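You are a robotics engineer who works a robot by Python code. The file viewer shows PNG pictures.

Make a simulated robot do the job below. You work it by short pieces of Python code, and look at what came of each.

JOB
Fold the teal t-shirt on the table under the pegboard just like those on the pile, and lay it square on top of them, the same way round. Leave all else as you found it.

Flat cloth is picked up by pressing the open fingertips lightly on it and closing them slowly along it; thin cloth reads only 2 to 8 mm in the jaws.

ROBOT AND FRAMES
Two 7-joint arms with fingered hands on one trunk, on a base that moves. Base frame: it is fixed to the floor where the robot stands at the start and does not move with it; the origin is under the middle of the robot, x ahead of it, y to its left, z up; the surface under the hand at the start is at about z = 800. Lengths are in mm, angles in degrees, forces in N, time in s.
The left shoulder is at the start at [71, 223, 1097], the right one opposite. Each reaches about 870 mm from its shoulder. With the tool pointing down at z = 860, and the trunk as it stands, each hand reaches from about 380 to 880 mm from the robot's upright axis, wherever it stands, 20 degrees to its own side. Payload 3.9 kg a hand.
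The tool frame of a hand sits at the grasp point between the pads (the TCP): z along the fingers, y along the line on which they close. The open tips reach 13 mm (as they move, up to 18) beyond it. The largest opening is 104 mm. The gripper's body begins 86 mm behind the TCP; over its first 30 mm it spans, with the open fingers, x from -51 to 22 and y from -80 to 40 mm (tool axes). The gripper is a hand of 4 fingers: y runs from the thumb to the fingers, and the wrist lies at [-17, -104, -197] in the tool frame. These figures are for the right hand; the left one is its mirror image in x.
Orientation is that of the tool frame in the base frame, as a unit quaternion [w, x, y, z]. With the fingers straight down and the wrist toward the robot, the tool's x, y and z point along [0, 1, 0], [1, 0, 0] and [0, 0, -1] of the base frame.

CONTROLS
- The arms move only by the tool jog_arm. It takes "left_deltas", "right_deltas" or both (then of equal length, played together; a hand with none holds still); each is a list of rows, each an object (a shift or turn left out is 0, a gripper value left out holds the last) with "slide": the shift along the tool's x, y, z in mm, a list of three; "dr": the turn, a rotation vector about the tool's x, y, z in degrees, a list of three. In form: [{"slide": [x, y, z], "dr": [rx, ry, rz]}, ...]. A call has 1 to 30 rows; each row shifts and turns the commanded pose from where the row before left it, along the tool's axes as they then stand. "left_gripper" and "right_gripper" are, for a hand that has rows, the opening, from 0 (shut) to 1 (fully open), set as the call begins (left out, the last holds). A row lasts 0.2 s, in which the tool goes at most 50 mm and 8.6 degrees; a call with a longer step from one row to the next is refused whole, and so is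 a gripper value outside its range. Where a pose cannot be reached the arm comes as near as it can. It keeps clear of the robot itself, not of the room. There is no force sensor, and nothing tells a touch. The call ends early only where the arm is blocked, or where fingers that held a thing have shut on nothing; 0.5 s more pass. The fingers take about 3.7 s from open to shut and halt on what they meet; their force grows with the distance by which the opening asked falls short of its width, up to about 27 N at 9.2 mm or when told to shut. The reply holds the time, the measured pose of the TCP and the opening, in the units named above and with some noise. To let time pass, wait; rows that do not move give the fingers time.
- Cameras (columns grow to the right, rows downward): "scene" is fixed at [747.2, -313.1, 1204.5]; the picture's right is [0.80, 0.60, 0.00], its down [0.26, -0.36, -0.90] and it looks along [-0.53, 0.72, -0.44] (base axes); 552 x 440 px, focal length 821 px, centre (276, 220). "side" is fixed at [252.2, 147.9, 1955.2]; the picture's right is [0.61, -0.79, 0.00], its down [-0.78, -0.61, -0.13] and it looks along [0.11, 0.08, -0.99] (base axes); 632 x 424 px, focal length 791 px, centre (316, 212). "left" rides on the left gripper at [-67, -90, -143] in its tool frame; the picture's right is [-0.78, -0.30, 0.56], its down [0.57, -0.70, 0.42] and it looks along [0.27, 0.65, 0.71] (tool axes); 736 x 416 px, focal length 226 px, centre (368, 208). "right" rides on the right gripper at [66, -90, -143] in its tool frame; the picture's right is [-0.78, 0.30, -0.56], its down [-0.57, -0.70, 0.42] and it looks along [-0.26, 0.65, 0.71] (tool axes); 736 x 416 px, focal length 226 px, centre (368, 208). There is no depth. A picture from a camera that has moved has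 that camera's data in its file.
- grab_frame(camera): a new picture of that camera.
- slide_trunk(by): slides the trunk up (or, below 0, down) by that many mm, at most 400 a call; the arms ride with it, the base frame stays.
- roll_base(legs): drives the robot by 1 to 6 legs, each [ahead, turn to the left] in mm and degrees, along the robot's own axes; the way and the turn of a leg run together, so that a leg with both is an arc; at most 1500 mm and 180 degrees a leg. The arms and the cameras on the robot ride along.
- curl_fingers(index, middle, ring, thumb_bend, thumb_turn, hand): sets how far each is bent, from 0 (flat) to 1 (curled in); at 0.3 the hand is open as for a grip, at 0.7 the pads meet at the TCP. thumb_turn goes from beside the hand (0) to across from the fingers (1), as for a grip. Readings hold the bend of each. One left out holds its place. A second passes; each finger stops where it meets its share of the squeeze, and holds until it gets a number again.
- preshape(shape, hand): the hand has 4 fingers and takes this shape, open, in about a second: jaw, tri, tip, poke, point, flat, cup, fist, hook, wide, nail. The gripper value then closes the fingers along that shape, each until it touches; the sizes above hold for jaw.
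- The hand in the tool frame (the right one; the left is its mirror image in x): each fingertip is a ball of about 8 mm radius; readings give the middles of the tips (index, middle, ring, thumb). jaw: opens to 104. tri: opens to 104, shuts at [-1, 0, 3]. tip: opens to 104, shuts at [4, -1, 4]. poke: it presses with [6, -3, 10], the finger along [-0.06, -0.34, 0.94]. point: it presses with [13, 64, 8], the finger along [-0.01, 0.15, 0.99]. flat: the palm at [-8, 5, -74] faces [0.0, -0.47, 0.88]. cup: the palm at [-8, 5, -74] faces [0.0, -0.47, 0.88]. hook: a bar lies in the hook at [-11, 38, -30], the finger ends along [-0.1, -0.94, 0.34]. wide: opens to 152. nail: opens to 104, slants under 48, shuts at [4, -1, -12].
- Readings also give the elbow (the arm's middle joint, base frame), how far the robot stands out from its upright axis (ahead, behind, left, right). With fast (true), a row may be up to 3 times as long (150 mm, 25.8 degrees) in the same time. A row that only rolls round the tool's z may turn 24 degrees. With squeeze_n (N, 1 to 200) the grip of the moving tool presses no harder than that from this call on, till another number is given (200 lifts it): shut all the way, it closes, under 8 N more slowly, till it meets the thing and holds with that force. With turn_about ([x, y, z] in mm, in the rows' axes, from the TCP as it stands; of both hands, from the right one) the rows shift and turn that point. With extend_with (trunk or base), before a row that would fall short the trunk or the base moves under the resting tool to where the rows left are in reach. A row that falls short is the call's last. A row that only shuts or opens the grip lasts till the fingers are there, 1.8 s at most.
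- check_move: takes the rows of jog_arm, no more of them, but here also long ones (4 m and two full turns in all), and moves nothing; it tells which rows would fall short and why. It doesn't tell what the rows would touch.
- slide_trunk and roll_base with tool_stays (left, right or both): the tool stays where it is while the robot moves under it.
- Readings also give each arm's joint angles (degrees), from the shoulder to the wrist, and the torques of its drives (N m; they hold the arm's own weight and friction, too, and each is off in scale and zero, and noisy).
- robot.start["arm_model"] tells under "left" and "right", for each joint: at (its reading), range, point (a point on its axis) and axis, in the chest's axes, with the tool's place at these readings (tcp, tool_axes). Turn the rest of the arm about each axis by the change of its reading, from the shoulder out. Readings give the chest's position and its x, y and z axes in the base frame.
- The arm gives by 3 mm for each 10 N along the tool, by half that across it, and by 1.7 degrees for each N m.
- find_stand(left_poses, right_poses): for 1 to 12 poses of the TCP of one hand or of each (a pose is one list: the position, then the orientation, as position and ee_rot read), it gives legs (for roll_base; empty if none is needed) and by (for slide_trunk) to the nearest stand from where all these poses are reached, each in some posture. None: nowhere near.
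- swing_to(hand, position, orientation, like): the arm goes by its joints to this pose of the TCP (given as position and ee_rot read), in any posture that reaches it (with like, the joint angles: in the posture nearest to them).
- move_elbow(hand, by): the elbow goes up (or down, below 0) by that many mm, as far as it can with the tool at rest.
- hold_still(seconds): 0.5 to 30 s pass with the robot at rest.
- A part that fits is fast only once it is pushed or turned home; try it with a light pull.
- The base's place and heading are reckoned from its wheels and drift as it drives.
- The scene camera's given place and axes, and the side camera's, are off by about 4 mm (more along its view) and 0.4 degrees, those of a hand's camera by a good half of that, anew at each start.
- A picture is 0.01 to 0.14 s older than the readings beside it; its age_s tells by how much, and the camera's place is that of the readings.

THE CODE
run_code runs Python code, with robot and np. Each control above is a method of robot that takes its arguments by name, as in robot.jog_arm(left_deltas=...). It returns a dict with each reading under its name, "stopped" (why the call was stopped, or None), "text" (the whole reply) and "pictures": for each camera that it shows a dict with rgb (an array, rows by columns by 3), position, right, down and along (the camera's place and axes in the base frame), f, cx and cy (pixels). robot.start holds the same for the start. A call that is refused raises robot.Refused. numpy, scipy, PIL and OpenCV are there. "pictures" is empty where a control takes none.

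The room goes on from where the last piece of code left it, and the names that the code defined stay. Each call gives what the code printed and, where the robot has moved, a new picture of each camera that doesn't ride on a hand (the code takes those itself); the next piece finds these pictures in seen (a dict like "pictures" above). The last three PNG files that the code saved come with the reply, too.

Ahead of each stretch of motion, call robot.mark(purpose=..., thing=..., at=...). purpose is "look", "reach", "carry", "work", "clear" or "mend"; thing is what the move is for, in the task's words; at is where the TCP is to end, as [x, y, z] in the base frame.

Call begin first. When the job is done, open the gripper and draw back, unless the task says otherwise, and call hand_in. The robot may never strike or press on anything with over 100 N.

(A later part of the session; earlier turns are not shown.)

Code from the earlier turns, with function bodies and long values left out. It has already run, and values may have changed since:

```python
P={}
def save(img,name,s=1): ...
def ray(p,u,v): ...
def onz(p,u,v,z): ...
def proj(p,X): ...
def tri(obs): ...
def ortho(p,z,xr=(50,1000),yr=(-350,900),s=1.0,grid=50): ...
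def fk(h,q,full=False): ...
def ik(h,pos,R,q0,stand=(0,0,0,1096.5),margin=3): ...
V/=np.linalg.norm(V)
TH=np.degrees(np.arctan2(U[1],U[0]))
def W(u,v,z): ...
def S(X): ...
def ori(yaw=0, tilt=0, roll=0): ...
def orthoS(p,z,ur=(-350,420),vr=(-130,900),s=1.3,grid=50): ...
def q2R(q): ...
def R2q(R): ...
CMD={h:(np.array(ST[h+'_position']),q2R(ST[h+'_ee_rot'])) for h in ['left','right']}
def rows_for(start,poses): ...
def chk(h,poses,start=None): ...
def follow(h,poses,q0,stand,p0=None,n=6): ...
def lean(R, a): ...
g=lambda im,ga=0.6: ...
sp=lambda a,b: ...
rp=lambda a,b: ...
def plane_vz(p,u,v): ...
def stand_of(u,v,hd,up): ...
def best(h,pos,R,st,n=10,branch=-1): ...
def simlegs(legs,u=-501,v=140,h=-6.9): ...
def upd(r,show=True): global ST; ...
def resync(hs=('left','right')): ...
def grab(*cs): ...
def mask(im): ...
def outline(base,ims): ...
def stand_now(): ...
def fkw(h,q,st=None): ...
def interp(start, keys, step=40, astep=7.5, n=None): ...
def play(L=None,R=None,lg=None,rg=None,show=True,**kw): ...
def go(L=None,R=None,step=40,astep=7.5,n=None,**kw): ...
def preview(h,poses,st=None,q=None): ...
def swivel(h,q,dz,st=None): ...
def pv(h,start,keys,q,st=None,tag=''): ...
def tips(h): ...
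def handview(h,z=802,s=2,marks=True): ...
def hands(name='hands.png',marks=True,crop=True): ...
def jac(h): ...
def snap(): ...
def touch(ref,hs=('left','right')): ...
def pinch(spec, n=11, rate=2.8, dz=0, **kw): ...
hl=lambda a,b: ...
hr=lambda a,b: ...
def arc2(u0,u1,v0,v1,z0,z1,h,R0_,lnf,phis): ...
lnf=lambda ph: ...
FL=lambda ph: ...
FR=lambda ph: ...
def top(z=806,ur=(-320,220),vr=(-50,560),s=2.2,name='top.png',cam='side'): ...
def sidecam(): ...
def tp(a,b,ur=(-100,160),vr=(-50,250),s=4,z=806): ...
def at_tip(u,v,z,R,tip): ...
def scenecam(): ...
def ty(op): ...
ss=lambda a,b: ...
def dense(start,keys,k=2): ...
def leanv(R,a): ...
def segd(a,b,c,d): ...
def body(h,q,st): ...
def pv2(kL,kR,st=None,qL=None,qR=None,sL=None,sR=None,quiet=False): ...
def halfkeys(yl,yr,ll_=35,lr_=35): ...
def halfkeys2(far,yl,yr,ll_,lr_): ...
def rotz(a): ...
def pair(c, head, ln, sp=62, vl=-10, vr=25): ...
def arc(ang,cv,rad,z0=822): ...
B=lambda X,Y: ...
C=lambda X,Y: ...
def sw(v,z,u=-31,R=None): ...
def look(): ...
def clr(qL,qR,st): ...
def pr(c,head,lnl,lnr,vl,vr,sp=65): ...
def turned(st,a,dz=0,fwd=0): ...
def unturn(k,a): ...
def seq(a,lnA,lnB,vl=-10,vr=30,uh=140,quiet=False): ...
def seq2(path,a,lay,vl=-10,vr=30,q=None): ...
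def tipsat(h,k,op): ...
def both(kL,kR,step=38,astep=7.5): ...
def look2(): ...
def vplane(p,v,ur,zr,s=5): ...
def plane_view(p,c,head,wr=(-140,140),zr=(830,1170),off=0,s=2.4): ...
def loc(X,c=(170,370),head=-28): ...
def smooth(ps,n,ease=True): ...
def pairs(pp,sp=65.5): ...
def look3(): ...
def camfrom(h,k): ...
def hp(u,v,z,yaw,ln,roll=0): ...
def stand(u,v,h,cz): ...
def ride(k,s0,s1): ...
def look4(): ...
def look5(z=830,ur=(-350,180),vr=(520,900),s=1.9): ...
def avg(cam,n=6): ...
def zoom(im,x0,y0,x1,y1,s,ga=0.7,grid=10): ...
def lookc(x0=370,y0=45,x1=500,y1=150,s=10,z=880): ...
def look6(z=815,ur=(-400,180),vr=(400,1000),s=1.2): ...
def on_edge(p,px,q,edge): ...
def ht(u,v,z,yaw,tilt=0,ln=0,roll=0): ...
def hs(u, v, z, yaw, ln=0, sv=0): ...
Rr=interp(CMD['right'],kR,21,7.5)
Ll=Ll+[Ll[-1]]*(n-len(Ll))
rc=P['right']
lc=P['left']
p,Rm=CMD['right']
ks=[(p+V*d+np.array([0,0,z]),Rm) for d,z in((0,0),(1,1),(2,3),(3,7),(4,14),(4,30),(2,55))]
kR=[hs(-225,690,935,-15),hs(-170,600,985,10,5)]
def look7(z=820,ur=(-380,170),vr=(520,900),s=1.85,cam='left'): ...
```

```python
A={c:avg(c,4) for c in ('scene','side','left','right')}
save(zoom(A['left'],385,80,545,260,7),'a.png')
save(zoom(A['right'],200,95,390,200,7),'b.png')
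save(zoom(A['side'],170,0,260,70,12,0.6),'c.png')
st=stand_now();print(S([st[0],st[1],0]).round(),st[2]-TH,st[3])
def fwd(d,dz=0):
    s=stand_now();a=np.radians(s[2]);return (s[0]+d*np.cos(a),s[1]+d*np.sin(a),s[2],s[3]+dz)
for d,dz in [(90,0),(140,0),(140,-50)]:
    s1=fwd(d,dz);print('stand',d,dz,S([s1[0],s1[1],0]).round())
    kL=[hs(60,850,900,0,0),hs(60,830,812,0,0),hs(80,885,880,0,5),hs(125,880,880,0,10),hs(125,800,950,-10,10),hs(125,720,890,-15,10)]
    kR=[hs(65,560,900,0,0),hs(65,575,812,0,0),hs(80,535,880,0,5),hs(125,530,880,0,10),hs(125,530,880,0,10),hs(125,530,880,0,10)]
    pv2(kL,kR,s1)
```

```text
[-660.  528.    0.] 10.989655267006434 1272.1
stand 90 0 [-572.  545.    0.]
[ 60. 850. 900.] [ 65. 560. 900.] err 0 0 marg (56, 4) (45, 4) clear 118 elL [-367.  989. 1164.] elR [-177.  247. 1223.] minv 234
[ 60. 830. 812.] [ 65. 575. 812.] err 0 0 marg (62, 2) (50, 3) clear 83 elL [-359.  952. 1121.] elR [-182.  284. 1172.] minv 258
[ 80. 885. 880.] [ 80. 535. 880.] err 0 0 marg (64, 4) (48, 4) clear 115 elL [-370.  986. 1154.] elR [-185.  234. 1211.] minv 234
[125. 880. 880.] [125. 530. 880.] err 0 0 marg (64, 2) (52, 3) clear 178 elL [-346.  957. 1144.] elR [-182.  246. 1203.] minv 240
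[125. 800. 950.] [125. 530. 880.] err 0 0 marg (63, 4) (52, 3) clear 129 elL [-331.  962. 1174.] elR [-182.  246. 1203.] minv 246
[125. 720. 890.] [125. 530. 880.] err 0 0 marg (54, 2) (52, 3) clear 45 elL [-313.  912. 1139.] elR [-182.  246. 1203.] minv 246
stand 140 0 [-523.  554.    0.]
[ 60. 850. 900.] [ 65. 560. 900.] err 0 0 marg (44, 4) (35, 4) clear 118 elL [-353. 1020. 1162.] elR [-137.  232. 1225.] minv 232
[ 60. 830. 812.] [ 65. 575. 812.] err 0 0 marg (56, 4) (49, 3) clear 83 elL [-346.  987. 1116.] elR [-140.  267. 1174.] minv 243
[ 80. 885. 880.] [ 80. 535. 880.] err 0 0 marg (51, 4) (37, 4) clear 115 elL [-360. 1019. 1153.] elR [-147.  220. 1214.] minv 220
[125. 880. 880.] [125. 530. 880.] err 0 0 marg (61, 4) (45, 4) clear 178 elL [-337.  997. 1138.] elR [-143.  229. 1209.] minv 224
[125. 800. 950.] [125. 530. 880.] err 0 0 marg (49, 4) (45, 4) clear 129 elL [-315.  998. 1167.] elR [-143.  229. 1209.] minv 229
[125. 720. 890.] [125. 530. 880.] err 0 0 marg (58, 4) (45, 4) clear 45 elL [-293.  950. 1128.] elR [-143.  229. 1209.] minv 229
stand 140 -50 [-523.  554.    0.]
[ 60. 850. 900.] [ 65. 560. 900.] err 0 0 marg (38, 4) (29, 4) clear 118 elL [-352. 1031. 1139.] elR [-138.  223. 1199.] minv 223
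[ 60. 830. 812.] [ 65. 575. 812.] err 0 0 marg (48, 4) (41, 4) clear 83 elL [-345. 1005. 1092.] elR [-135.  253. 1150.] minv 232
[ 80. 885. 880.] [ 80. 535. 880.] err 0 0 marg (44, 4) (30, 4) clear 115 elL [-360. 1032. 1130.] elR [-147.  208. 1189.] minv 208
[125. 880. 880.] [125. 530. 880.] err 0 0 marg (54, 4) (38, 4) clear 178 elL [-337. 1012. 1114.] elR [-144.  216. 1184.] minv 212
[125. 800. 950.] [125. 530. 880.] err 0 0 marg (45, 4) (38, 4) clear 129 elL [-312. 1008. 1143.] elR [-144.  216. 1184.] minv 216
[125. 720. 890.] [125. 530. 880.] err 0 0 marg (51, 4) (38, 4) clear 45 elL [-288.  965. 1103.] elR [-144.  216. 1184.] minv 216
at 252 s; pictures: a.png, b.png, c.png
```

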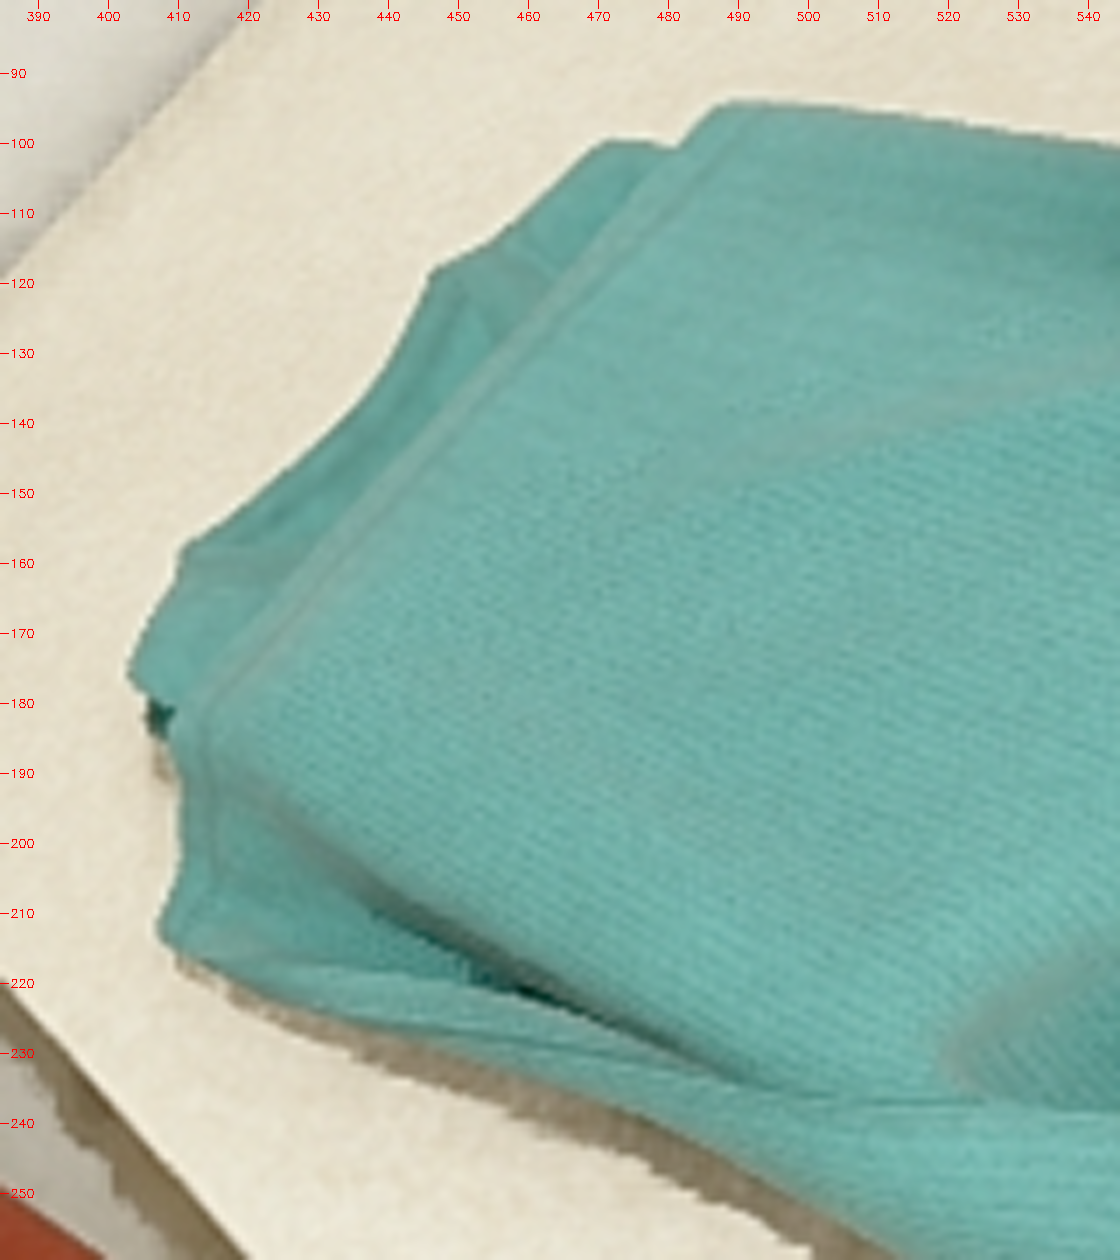

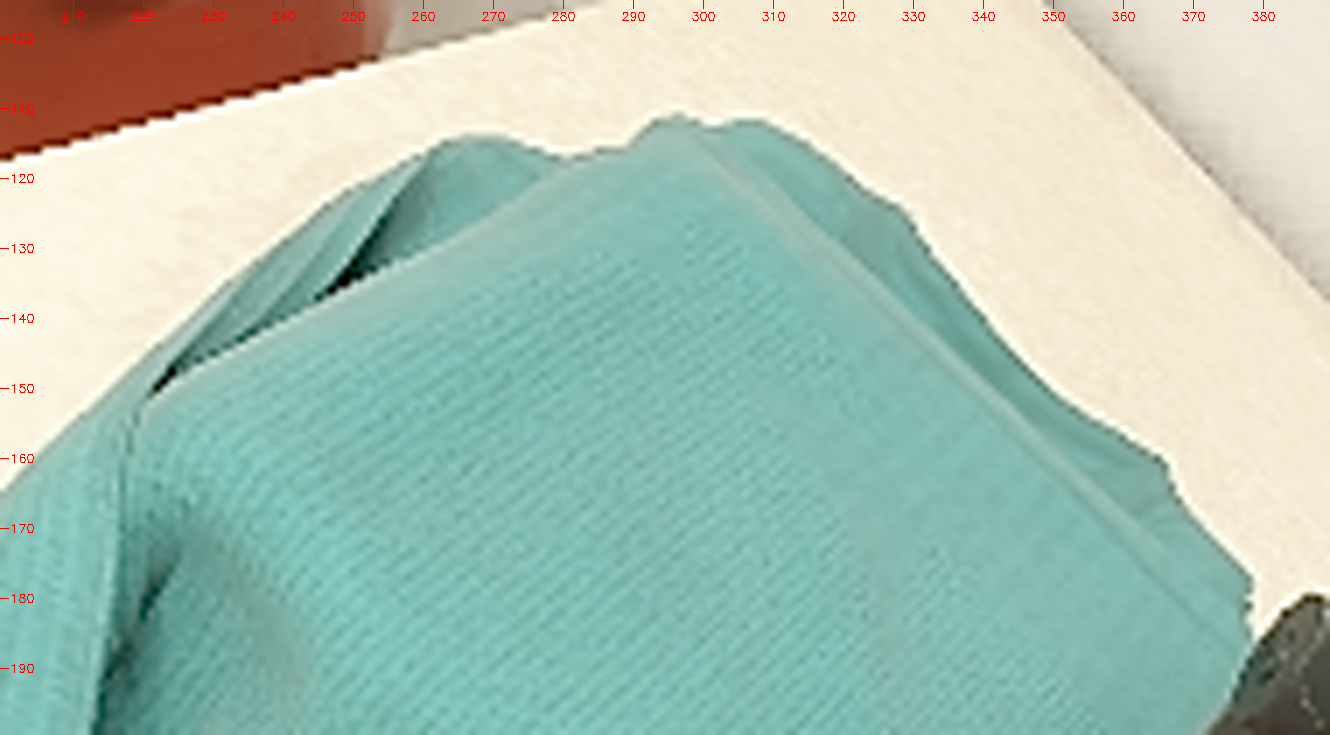

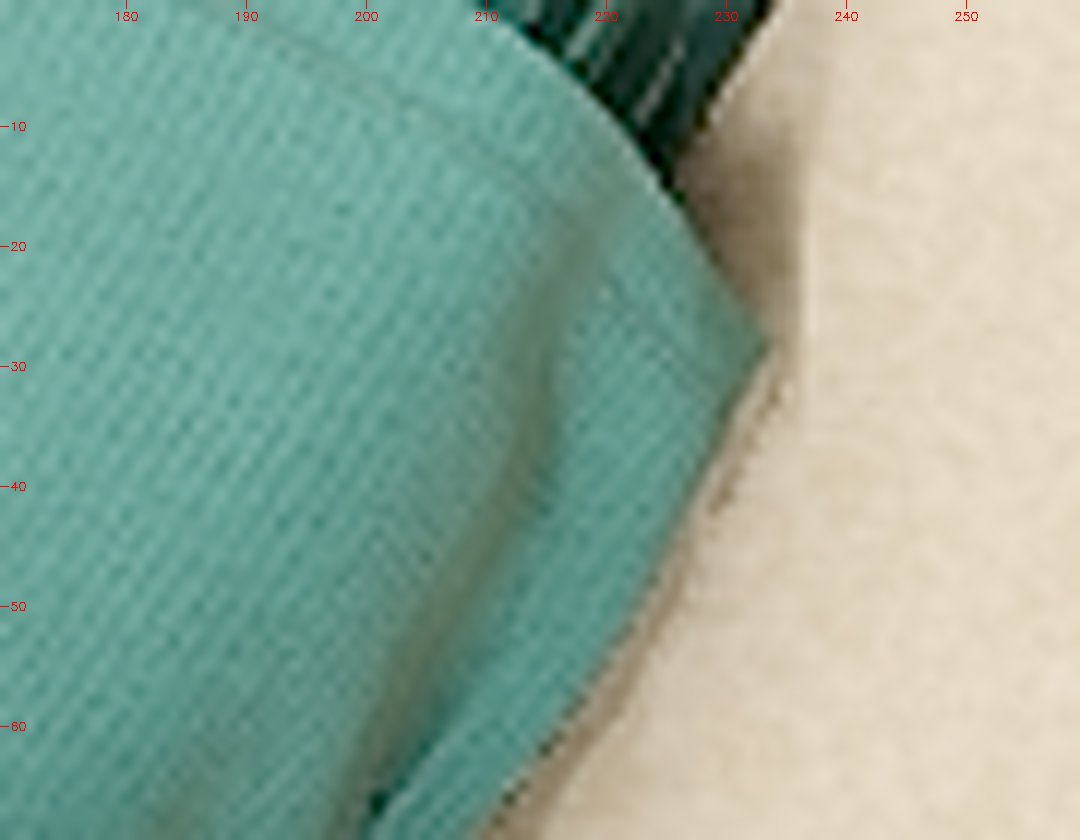

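```python
for d,dz in [(0,0),(0,-70),(0,-130)]:
    s1=fwd(d,dz);print('stand',d,dz,S([s1[0],s1[1],0]).round())
    kL=[hs(60,850,900,0,0),hs(60,830,812,0,0),hs(80,885,880,0,5),hs(125,880,880,0,12),hs(125,800,950,-10,12),hs(125,720,890,-15,12)]
    kR=[hs(65,560,900,0,0),hs(65,575,812,0,0),hs(80,535,880,0,5),hs(125,530,880,0,12),hs(125,530,880,0,12),hs(125,530,880,0,12)]
    qL,qR=pv2(kL,kR,s1);print(qL.round(),qR.round())
lc,rc=P['left'],P['right'];sd=sidecam()
for n,o in {'Lcorner':[(lc,408,213),(rc,265,114)],'slabNL':[(lc,411,157),(rc,329,125)],'slabNR':[(lc,446,118),(rc,366,160)],'slabCL':[(lc,403,176),(rc,309,112)],'slabCR':[(lc,471,100),(rc,378,177)],'hemL':[(lc,410,183),(rc,296,111)]}.items():
    X,e=tri(o);print(n,S(X).round(),e)
print('Lcorner',[S(onz(lc,408,213,z)).round().tolist() for z in(803,810,820)])
print('Rcorner',[S(onz(sd,233.5,28,z)).round().tolist() for z in(803,810)])
for px in [(414,180),(437,150),(460,122),(482,101)]:print('hem',S(onz(lc,*px,860)).round())
for px in [(300,115),(330,143),(360,168)]:print('hemR',S(onz(rc,*px,860)).round())
```

```text
stand 0 0 [-660.  528.    0.]
[ 60. 850. 900.] [ 65. 560. 900.] err 0 0 marg (53, 4) (55, 3) clear 118 elL [-386.  902. 1175.] elR [-252.  290. 1215.] minv 223
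[ 60. 830. 812.] [ 65. 575. 812.] err 0 0 marg (28, 4) (46, 2) clear 83 elL [-369.  826. 1144.] elR [-267.  340. 1163.] minv 304
[ 80. 885. 880.] [ 80. 535. 880.] err 0 0 marg (40, 4) (53, 3) clear 115 elL [-378.  881. 1168.] elR [-257.  277. 1201.] minv 277
[125. 880. 880.] [125. 530. 880.] err 10 0 marg (18, 4) (52, 3) clear 174 elL [-351.  819. 1179.] elR [-259.  299. 1187.] minv 287
[125. 800. 950.] [125. 530. 880.] err 3 0 marg (44, 4) (52, 3) clear 129 elL [-350.  863. 1223.] elR [-259.  299. 1187.] minv 299
[125. 720. 890.] [125. 530. 880.] err 0 0 marg (19, 4) (52, 3) clear 45 elL [-342.  762. 1185.] elR [-259.  299. 1187.] minv 299
[ 73.   8. -91.  21.  89. -18.   7.] [ 66.  33. -94.  59.  26. -42.  95.]
stand 0 -70 [-660.  528.    0.]
[ 60. 850. 900.] [ 65. 560. 900.] err 0 0 marg (62, 4) (55, 6) clear 118 elL [-389.  925. 1135.] elR [-248.  273. 1179.] minv 222
[ 60. 830. 812.] [ 65. 575. 812.] err 0 0 marg (51, 4) (55, 2) clear 83 elL [-382.  889. 1098.] elR [-253.  308. 1132.] minv 283
[ 80. 885. 880.] [ 80. 535. 880.] err 0 0 marg (54, 4) (57, 3) clear 115 elL [-388.  918. 1125.] elR [-254.  257. 1167.] minv 257
[125. 880. 880.] [125. 530. 880.] err 0 0 marg (36, 4) (56, 3) clear 178 elL [-362.  869. 1122.] elR [-252.  274. 1154.] minv 265
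[125. 800. 950.] [125. 530. 880.] err 0 0 marg (52, 4) (56, 3) clear 129 elL [-361.  885. 1148.] elR [-252.  274. 1154.] minv 274
[125. 720. 890.] [125. 530. 880.] err 0 0 marg (44, 2) (56, 3) clear 45 elL [-350.  835. 1122.] elR [-252.  274. 1154.] minv 274
[ 69.  22. -70.  47.  55. -31.  24.] [ 71.  40. -91.  71.  31. -49.  90.]
stand 0 -130 [-660.  528.    0.]
[ 60. 850. 900.] [ 65. 560. 900.] err 0 0 marg (61, 6) (50, 6) clear 118 elL [-390.  936. 1102.] elR [-248.  264. 1146.] minv 220
[ 60. 830. 812.] [ 65. 575. 812.] err 0 0 marg (60, 2) (57, 6) clear 83 elL [-386.  913. 1063.] elR [-248.  291. 1102.] minv 272
[ 80. 885. 880.] [ 80. 535. 880.] err 0 0 marg (60, 4) (55, 6) clear 115 elL [-391.  934. 1090.] elR [-253.  246. 1134.] minv 246
[125. 880. 880.] [125. 530. 880.] err 0 0 marg (47, 4) (59, 3) clear 178 elL [-368.  897. 1085.] elR [-250.  261. 1123.] minv 253
[125. 800. 950.] [125. 530. 880.] err 0 0 marg (56, 4) (59, 3) clear 129 elL [-361.  895. 1114.] elR [-250.  261. 1123.] minv 261
[125. 720. 890.] [125. 530. 880.] err 0 0 marg (49, 2) (59, 3) clear 45 elL [-349.  856. 1086.] elR [-250.  261. 1123.] minv 261
[ 72.  27. -68.  55.  56. -38.  25.] [ 75.  44. -88.  77.  36. -53.  86.]
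Lcorner [ 43. 836. 832.] [array([1.9, 3. ]), array([ 3.2, -1.7])]
slabNL [115. 753. 861.] [array([0.8, 1.4]), array([ 1.4, -0.9])]
slabNR [123. 653. 859.] [array([0.6, 1.2]), array([ 1.1, -0.7])]
slabCL [ 93. 792. 863.] [array([0.6, 1. ]), array([ 1. , -0.6])]
slabCR [ 95. 613. 868.] [array([0.6, 1.2]), array([ 1. , -0.6])]
hemL [ 56. 797. 872.] [array([1. , 1.7]), array([ 1.6, -1. ])]
Lcorner [[77.0, 833.0, 803.0], [71.0, 833.0, 810.0], [62.0, 834.0, 820.0]]
Rcorner [[78.0, 579.0, 803.0], [76.0, 577.0, 810.0]]
hem [ 71. 785. 860.]
hem [ 81. 717. 860.]
hem [ 88. 652. 860.]
hem [ 85. 602. 860.]
hemR [ 66. 794. 860.]
hemR [ 70. 723. 860.]
hemR [ 81. 651. 860.]
at 252 s; pictures: none, as the robot has not moved
```

```python
kL=[hs(45,838,975,0,2)];kR=[hs(55,570,975,-5,2)]
_=pv2(kL,kR)
robot.mark(purpose='mend',thing='hem corners of the teal t-shirt',at=[float(x) for x in W(55,570,905)])
L,R=both(kL,kR,40,7.5)
play(L,R,show=False)
upd(robot.slide_trunk(by=-75));resync()
def look8(zl=812,zr=812):
    grab('scene','left','right','side')
    save(g(np.vstack([handview('left',zl),handview('right',zr)]),0.8),'h.png')
    save(np.hstack([g(orthoS(P['left'],zl,(-80,160),(740,900),4,10),0.7),g(orthoS(P['right'],zr,(-80,160),(510,670),4,10),0.7)]),'o.png')
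    for h in('left','right'):print(h,[S(t).round().tolist() for t in tips(h)])
look8()
```

```text
[ 45. 838. 975.] [ 55. 570. 975.] err 0 0 marg (66, 6) (50, 6) clear 89 elL [-405.  943. 1200.] elR [-247.  278. 1247.] minv 224
t 255.1 stopped None
left uvz [ 44.6 836.9 902. ] open 31.1 q [61.3, 45.0, -65.1, 74.5, 52.3, -48.6, 39.5] elbow [-406.  943. 1127.]
right uvz [ 54.7 569.7 900.4] open 30.8 q [75.2, 40.8, -87.5, 83.5, 43.8, -64.8, 90.9] elbow [-248.  276. 1171.]
left [[68.0, 827.0, 899.0], [67.0, 848.0, 899.0], [69.0, 869.0, 902.0], [20.0, 837.0, 898.0]]
right [[79.0, 577.0, 897.0], [77.0, 557.0, 897.0], [75.0, 536.0, 901.0], [30.0, 572.0, 897.0]]
at 255 s; pictures: scene, side, h.png, o.png
```

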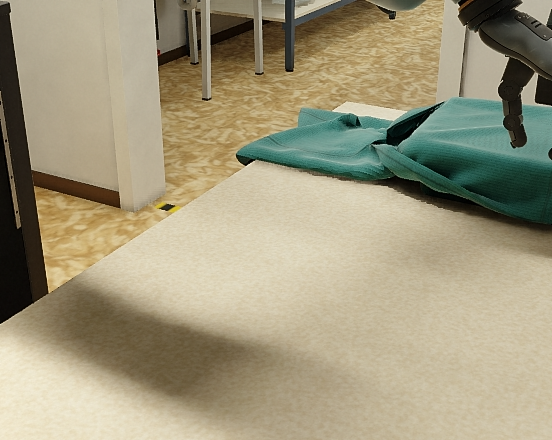

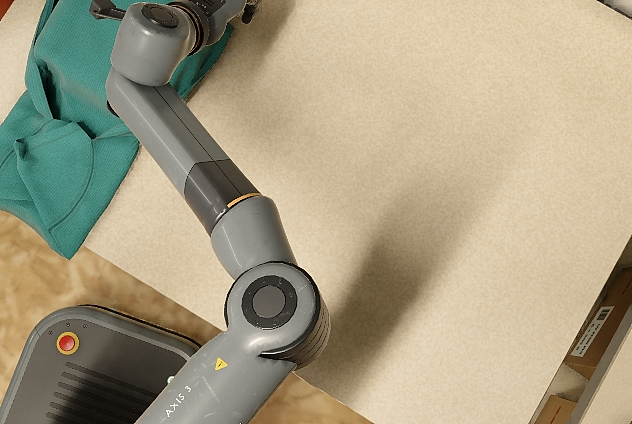

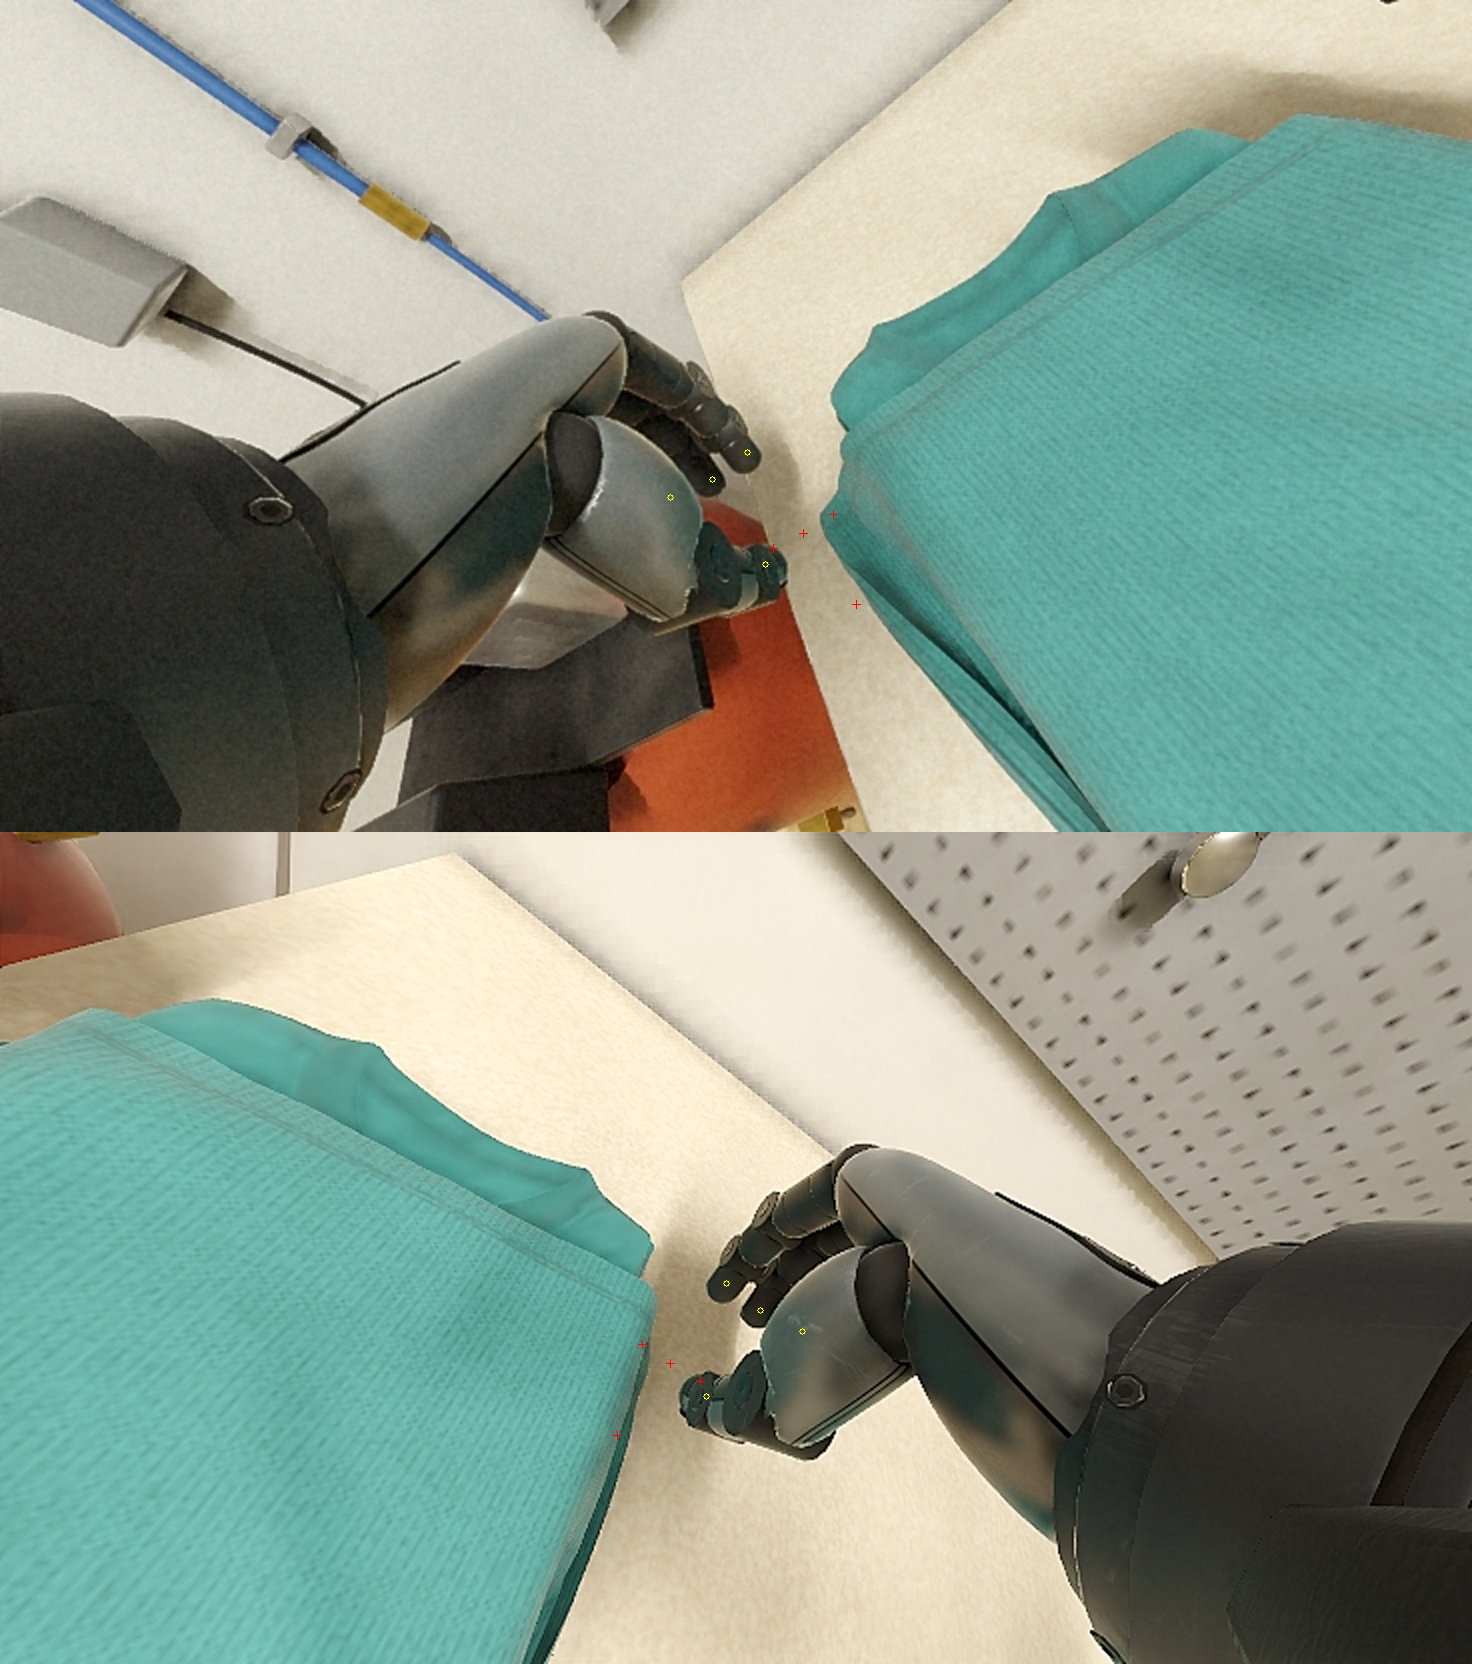

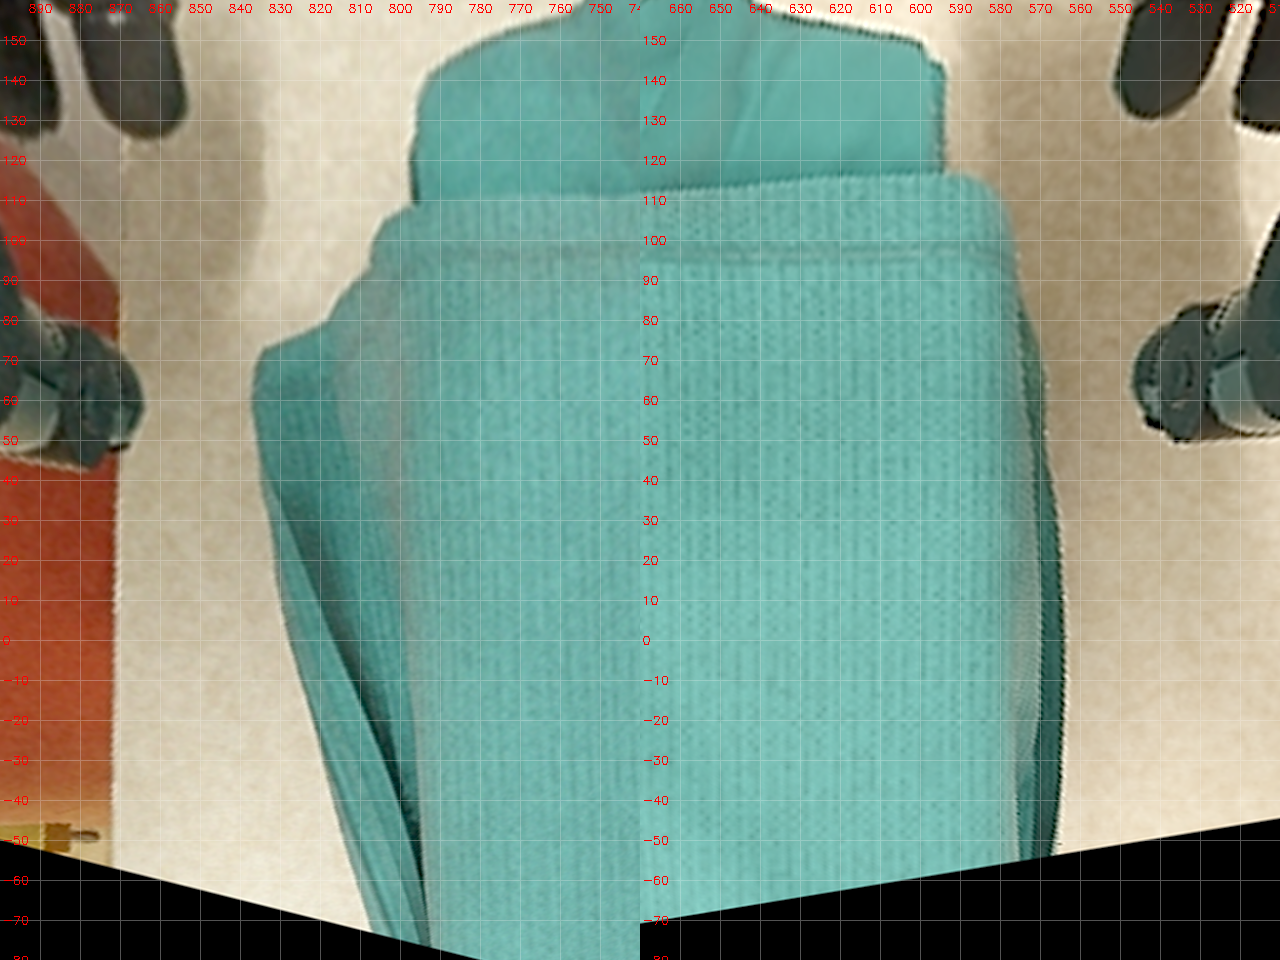

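```python
lc,rc=P['left'],P['right']
for n,o in {'slabNL':[(lc,437,163),(rc,187.5,106)],'slabNR':[(lc,527,96.5),(rc,294,168.5)],'slabCR':[(lc,595,64),(rc,326,205)],'slabCL':[(lc,417,195),(rc,106,83)]}.items():
    X,e=tri(o);print(n,S(X).round(1),e,[S(onz(*oo,855)).round().tolist() for oo in o])
for px in [(430,212),(480,172),(550,122),(630,70)]:print('hem',S(onz(lc,*px,861)).round())
for px in [(80,100),(170,145),(250,187),(320,223)]:print('hemR',S(onz(rc,*px,861)).round())
print('left bend',[S(onz(lc,*px,858)).round().tolist() for px in [(435,250),(480,320),(530,385)]])
print('right bend',[S(onz(rc,*px,855)).round().tolist() for px in [(326,240),(305,300),(275,380)]])
```

```text
slabNL [124.  750.8 857.2] [array([-0.2, -0.2]), array([-0.1,  0.2])] [[126.0, 751.0, 855.0], [126.0, 752.0, 855.0]]
slabNR [127.  650.5 857. ] [array([-1. , -1.1]), array([-0.6,  1.2])] [[127.0, 650.0, 855.0], [131.0, 651.0, 855.0]]
slabCR [107.9 605.5 858.9] [array([-0.2, -0.2]), array([-0.1,  0.2])] [[111.0, 602.0, 855.0], [111.0, 605.0, 855.0]]
slabCL [ 95.2 785.4 866.2] [array([0.4, 0.4]), array([ 0.4, -0.7])] [[105.0, 786.0, 855.0], [103.0, 794.0, 855.0]]
hem [ 74. 784. 861.]
hem [ 80. 729. 861.]
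hem [ 83. 664. 861.]
hem [ 81. 605. 861.]
hemR [ 75. 785. 861.]
hemR [ 79. 732. 861.]
hemR [ 81. 671. 861.]
hemR [ 84. 604. 861.]
left bend [[41.0, 799.0, 858.0], [-20.0, 796.0, 858.0], [-58.0, 791.0, 858.0]]
right bend [[75.0, 591.0, 855.0], [18.0, 588.0, 855.0], [-34.0, 588.0, 855.0]]
at 255 s; pictures: none, as the robot has not moved
```

```python
kL=[hs(68,829,862,6,2),hs(70,827,830,8,2),hs(70,827,820,8,2)]
kR=[hs(74,570,862,-7,2),hs(77,572,830,-8,2),hs(77,572,820,-8,2)]
_=pv2(kL,kR)
robot.mark(purpose='mend',thing='hem corners of the teal t-shirt',at=[float(x) for x in W(77,572,813)])
L,R=both(kL,kR,18,7.5)
play(L,R)
ref=snap()
def look9():
    grab('scene','left','right','side')
    a=zoom(P['left']['rgb'],330,170,490,320,4,0.7);b=zoom(P['right']['rgb'],260,170,420,320,4,0.7)
    save(np.hstack([a,b]),'h.png')
    save(np.hstack([zoom(P['scene']['rgb'],452,130,552,250,6,0.55),zoom(P['side']['rgb'],170,0,290,120,6,0.6)]),'a.png')
    for h in('left','right'):print(h,[S(t).round().tolist() for t in tips(h)])
look9()
```

```text
[ 68. 829. 862.] [ 74. 570. 862.] err 0 0 marg (58, 2) (54, 6) clear 68 elL [-385.  905. 1109.] elR [-248.  301. 1150.] minv 288
[ 70. 827. 830.] [ 77. 572. 830.] err 0 0 marg (53, 4) (53, 2) clear 59 elL [-381.  888. 1096.] elR [-251.  316. 1133.] minv 316
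[ 70. 827. 820.] [ 77. 572. 820.] err 0 0 marg (52, 4) (52, 2) clear 59 elL [-380.  884. 1092.] elR [-253.  319. 1127.] minv 319
t 256.7 stopped None
left uvz [ 69.7 827.5 819.2] open 31.1 q [59.9, 30.5, -68.3, 54.1, 44.1, -42.2, 47.1] elbow [-381.  884. 1090.]
right uvz [ 76.2 572.8 819.5] open 30.8 q [70.2, 30.0, -90.7, 65.7, 41.0, -57.4, 93.0] elbow [-253.  318. 1127.]
left [[94.0, 821.0, 816.0], [91.0, 841.0, 816.0], [90.0, 862.0, 819.0], [46.0, 824.0, 816.0]]
right [[101.0, 578.0, 816.0], [97.0, 559.0, 816.0], [95.0, 538.0, 820.0], [52.0, 576.0, 816.0]]
at 257 s; pictures: scene, side, h.png, a.png
```

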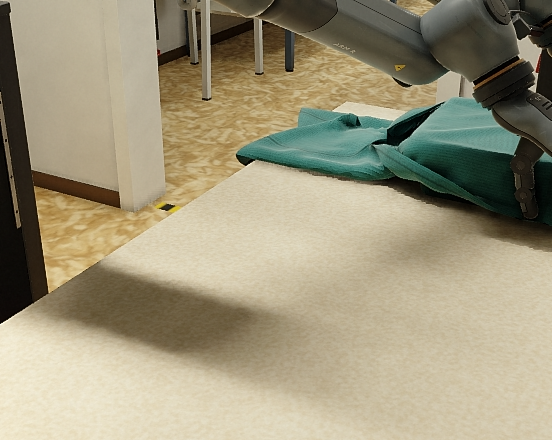

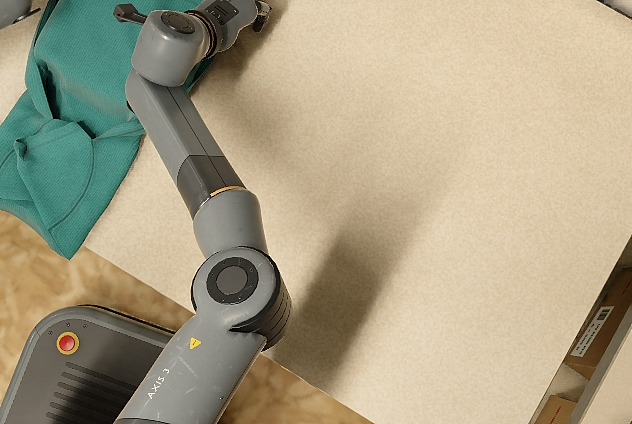

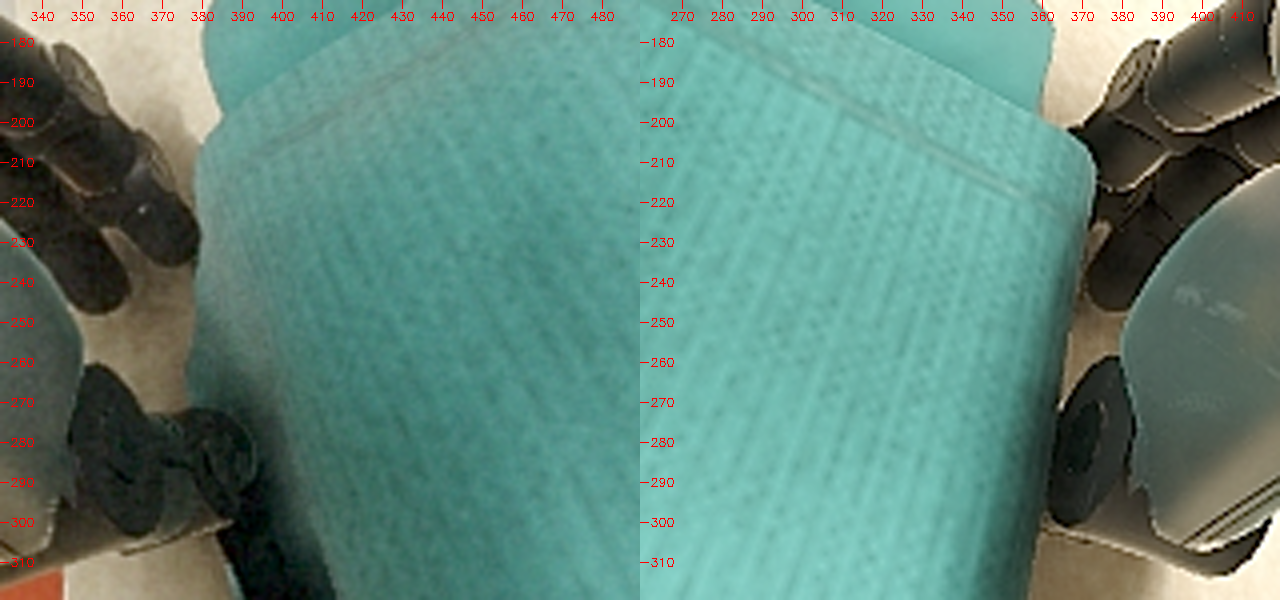

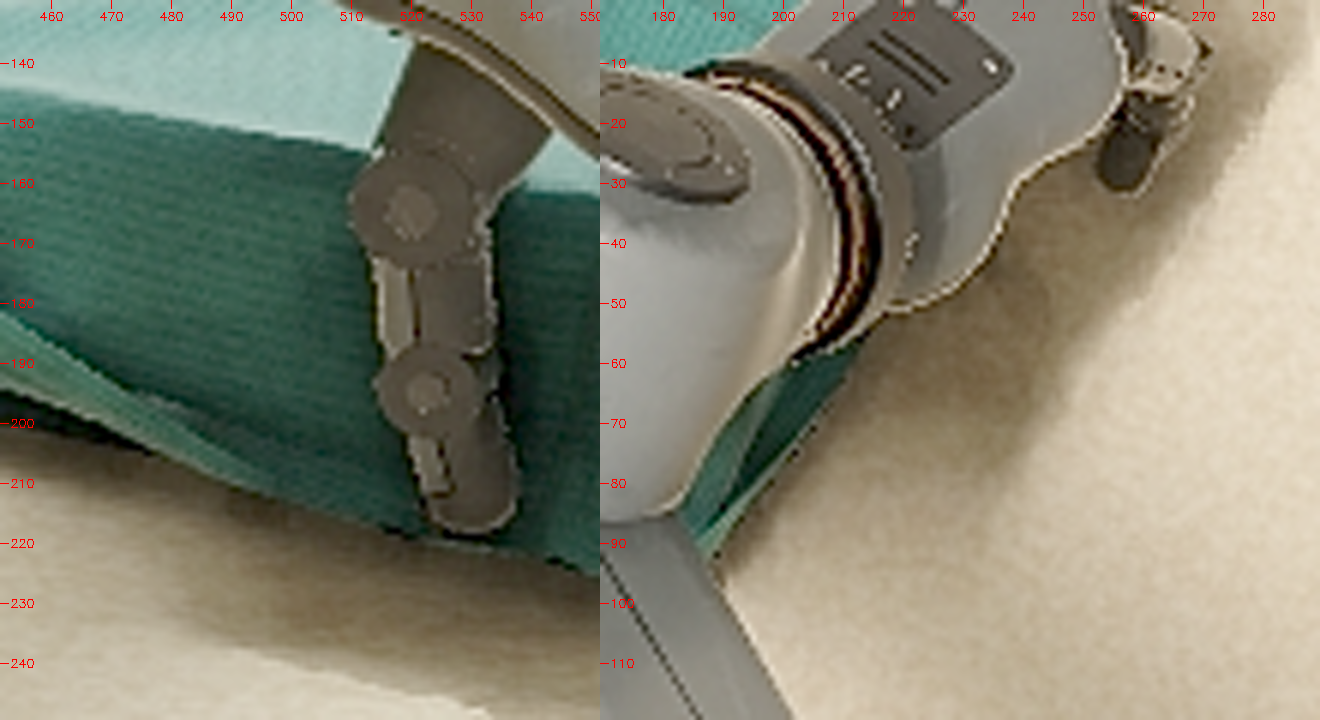

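```python
play([hs(70,827,816,8,2),hs(70,827,814,8,2)],[hs(77,573,816,-8,2),hs(77,573,814,-8,2)],show=False)
a=touch(ref)
```

```text
left cmd z 814.0 meas [ 69.6 827.3 812.8] F [ 6.5  0.8 -3. ] open 31.1 bend [0.58, 0.58, 0.58, 0.57, 1.0] tipz [3.8, 3.9, 0.4, 2.7]
right cmd z 814.0 meas [ 76.6 573.4 813.2] F [-5.3 -4.6  4.2] open 30.8 bend [0.58, 0.58, 0.58, 0.6, 1.0] tipz [4.1, 4.3, -0.1, 2.8]
at 258 s; pictures: scene, side
```

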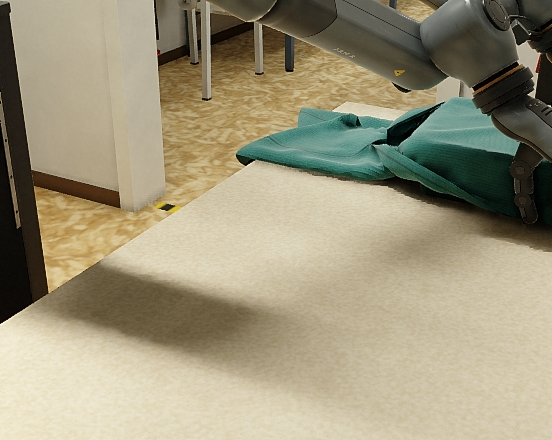

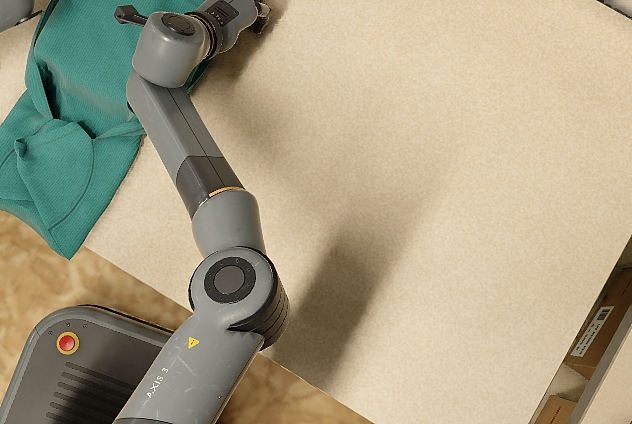

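```python
play([hs(70,827,812,8,2)],[hs(77,573,814,-8,2)],show=False)
a=touch(ref)
pinch({'left':-13,'right':-13},n=9,rate=2.4,squeeze_n=9)
a=touch(ref)
look9()
```

```text
left cmd z 812.0 meas [ 69.8 827.  811.4] F [0.4 0.1 0.6] open 31.1 bend [0.58, 0.58, 0.58, 0.57, 1.0] tipz [3.8, 3.9, 0.4, 2.7]
right cmd z 814.0 meas [ 76.6 573.5 813.4] F [-3.6 -3.   3.6] open 30.8 bend [0.58, 0.58, 0.58, 0.6, 1.0] tipz [4.1, 4.3, -0.1, 2.8]
left cmd z 811.6 meas [ 57.2 826.  811. ] F [ 4.3  1.1 -1.5] open 0.0 bend [0.7, 0.72, 0.72, 0.7, 1.0] tipz [4.1, 2.9, 1.7, 3.1]
right cmd z 813.6 meas [ 64.1 575.1 813.2] F [-1.5 -3.1  4.5] open 0.0 bend [0.69, 0.72, 0.72, 0.7, 1.0] tipz [4.5, 4.0, 1.3, 4.4]
left [[61.0, 819.0, 807.0], [53.0, 836.0, 808.0], [54.0, 854.0, 809.0], [50.0, 826.0, 808.0]]
right [[68.0, 582.0, 809.0], [63.0, 564.0, 809.0], [60.0, 546.0, 812.0], [55.0, 574.0, 809.0]]
at 261 s; pictures: scene, side, h.png, a.png
```

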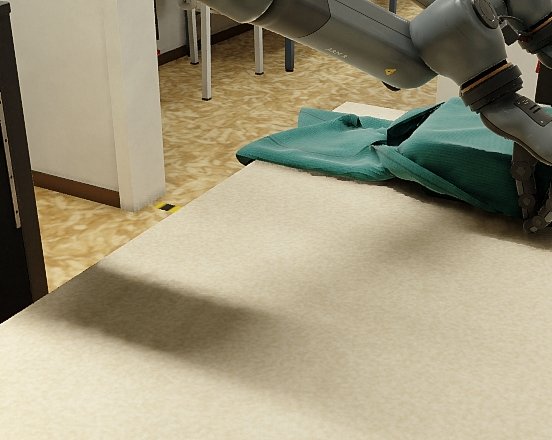

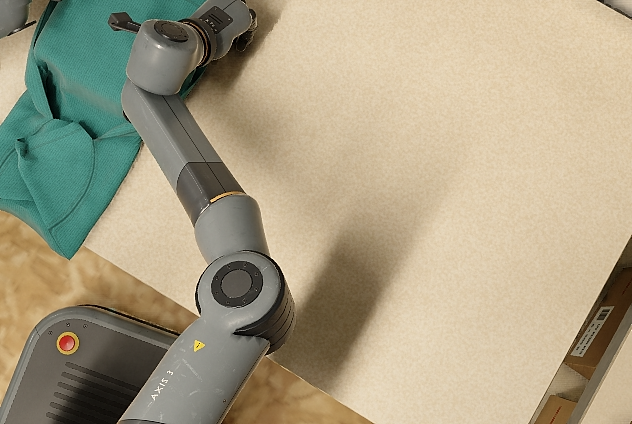

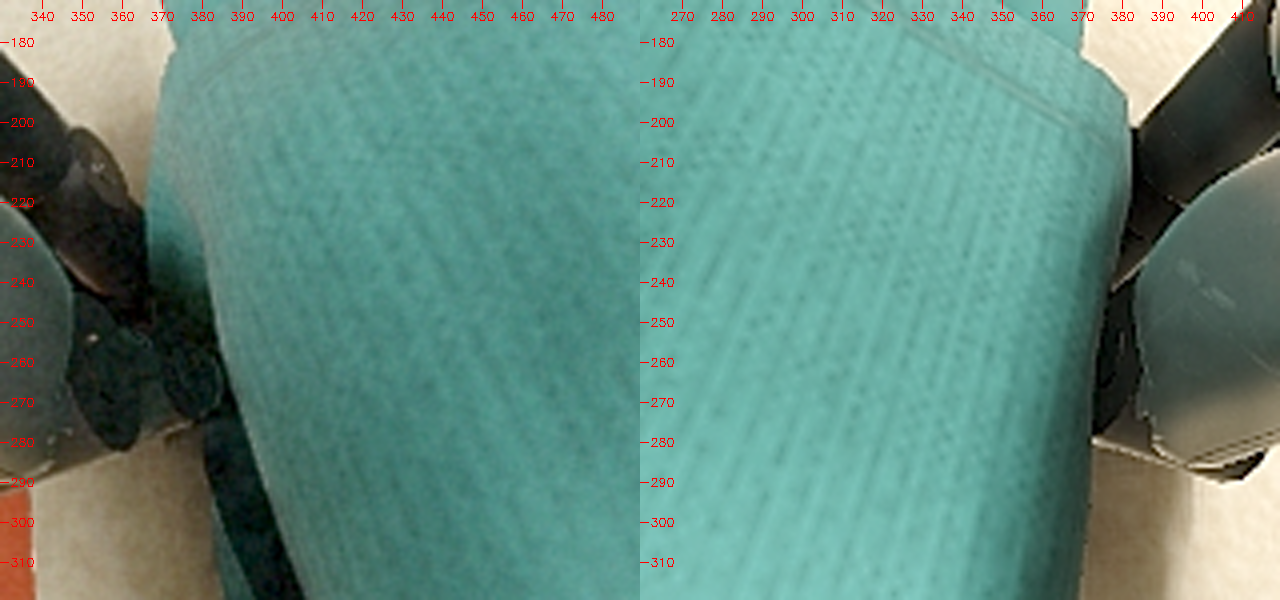

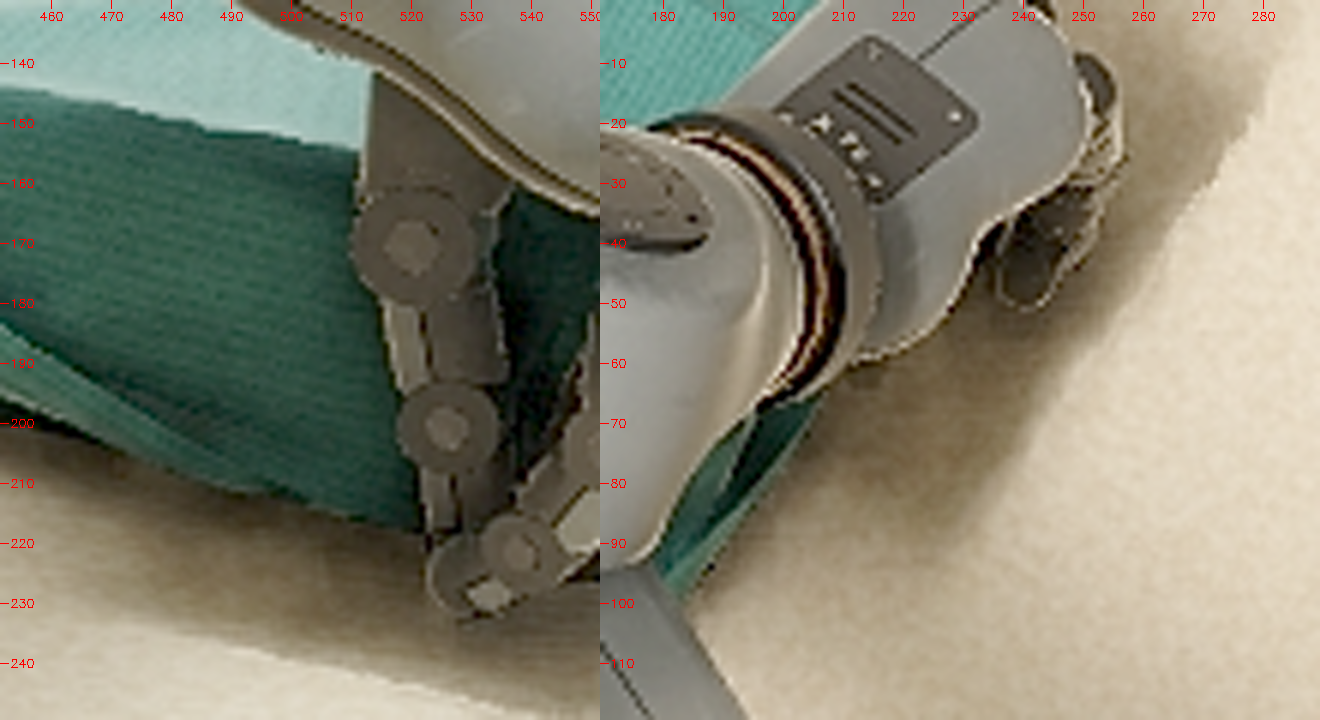

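```python
kL=[hs(57,832,826,8,2),hs(58,848,848,8,2),hs(60,856,868,8,2)]
kR=[hs(64,569,826,-8,2),hs(64,552,848,-8,2),hs(65,543,868,-8,2)]
robot.mark(purpose='mend',thing='hem of the teal t-shirt',at=[float(x) for x in kR[-1][0]])
L,R=both(kL,kR,12,7.5)
play(L,R)
def look10(z=835):
    grab('scene','left','right','side')
    save(g(P['scene']['rgb'][20:260,232:552],0.6),'a.png',4)
    save(g(np.vstack([handview('left',marks=False),handview('right',marks=False)]),0.8),'h.png')
    save(g(orthoS(sidecam(),z,(-380,170),(520,900),1.85,20),0.7),'o.png')
look10()
```

```text
t 262.5 stopped None
left uvz [ 59.7 856.1 867.4] open 0.0 q [60.5, 39.4, -66.2, 64.6, 47.4, -46.9, 45.8] elbow [-395.  922. 1111.]
right uvz [ 64.  543.4 867.9] open 0.0 q [72.1, 40.9, -88.6, 80.4, 41.9, -62.3, 93.1] elbow [-252.  271. 1156.]
at 263 s; pictures: scene, side, a.png, h.png, o.png
```

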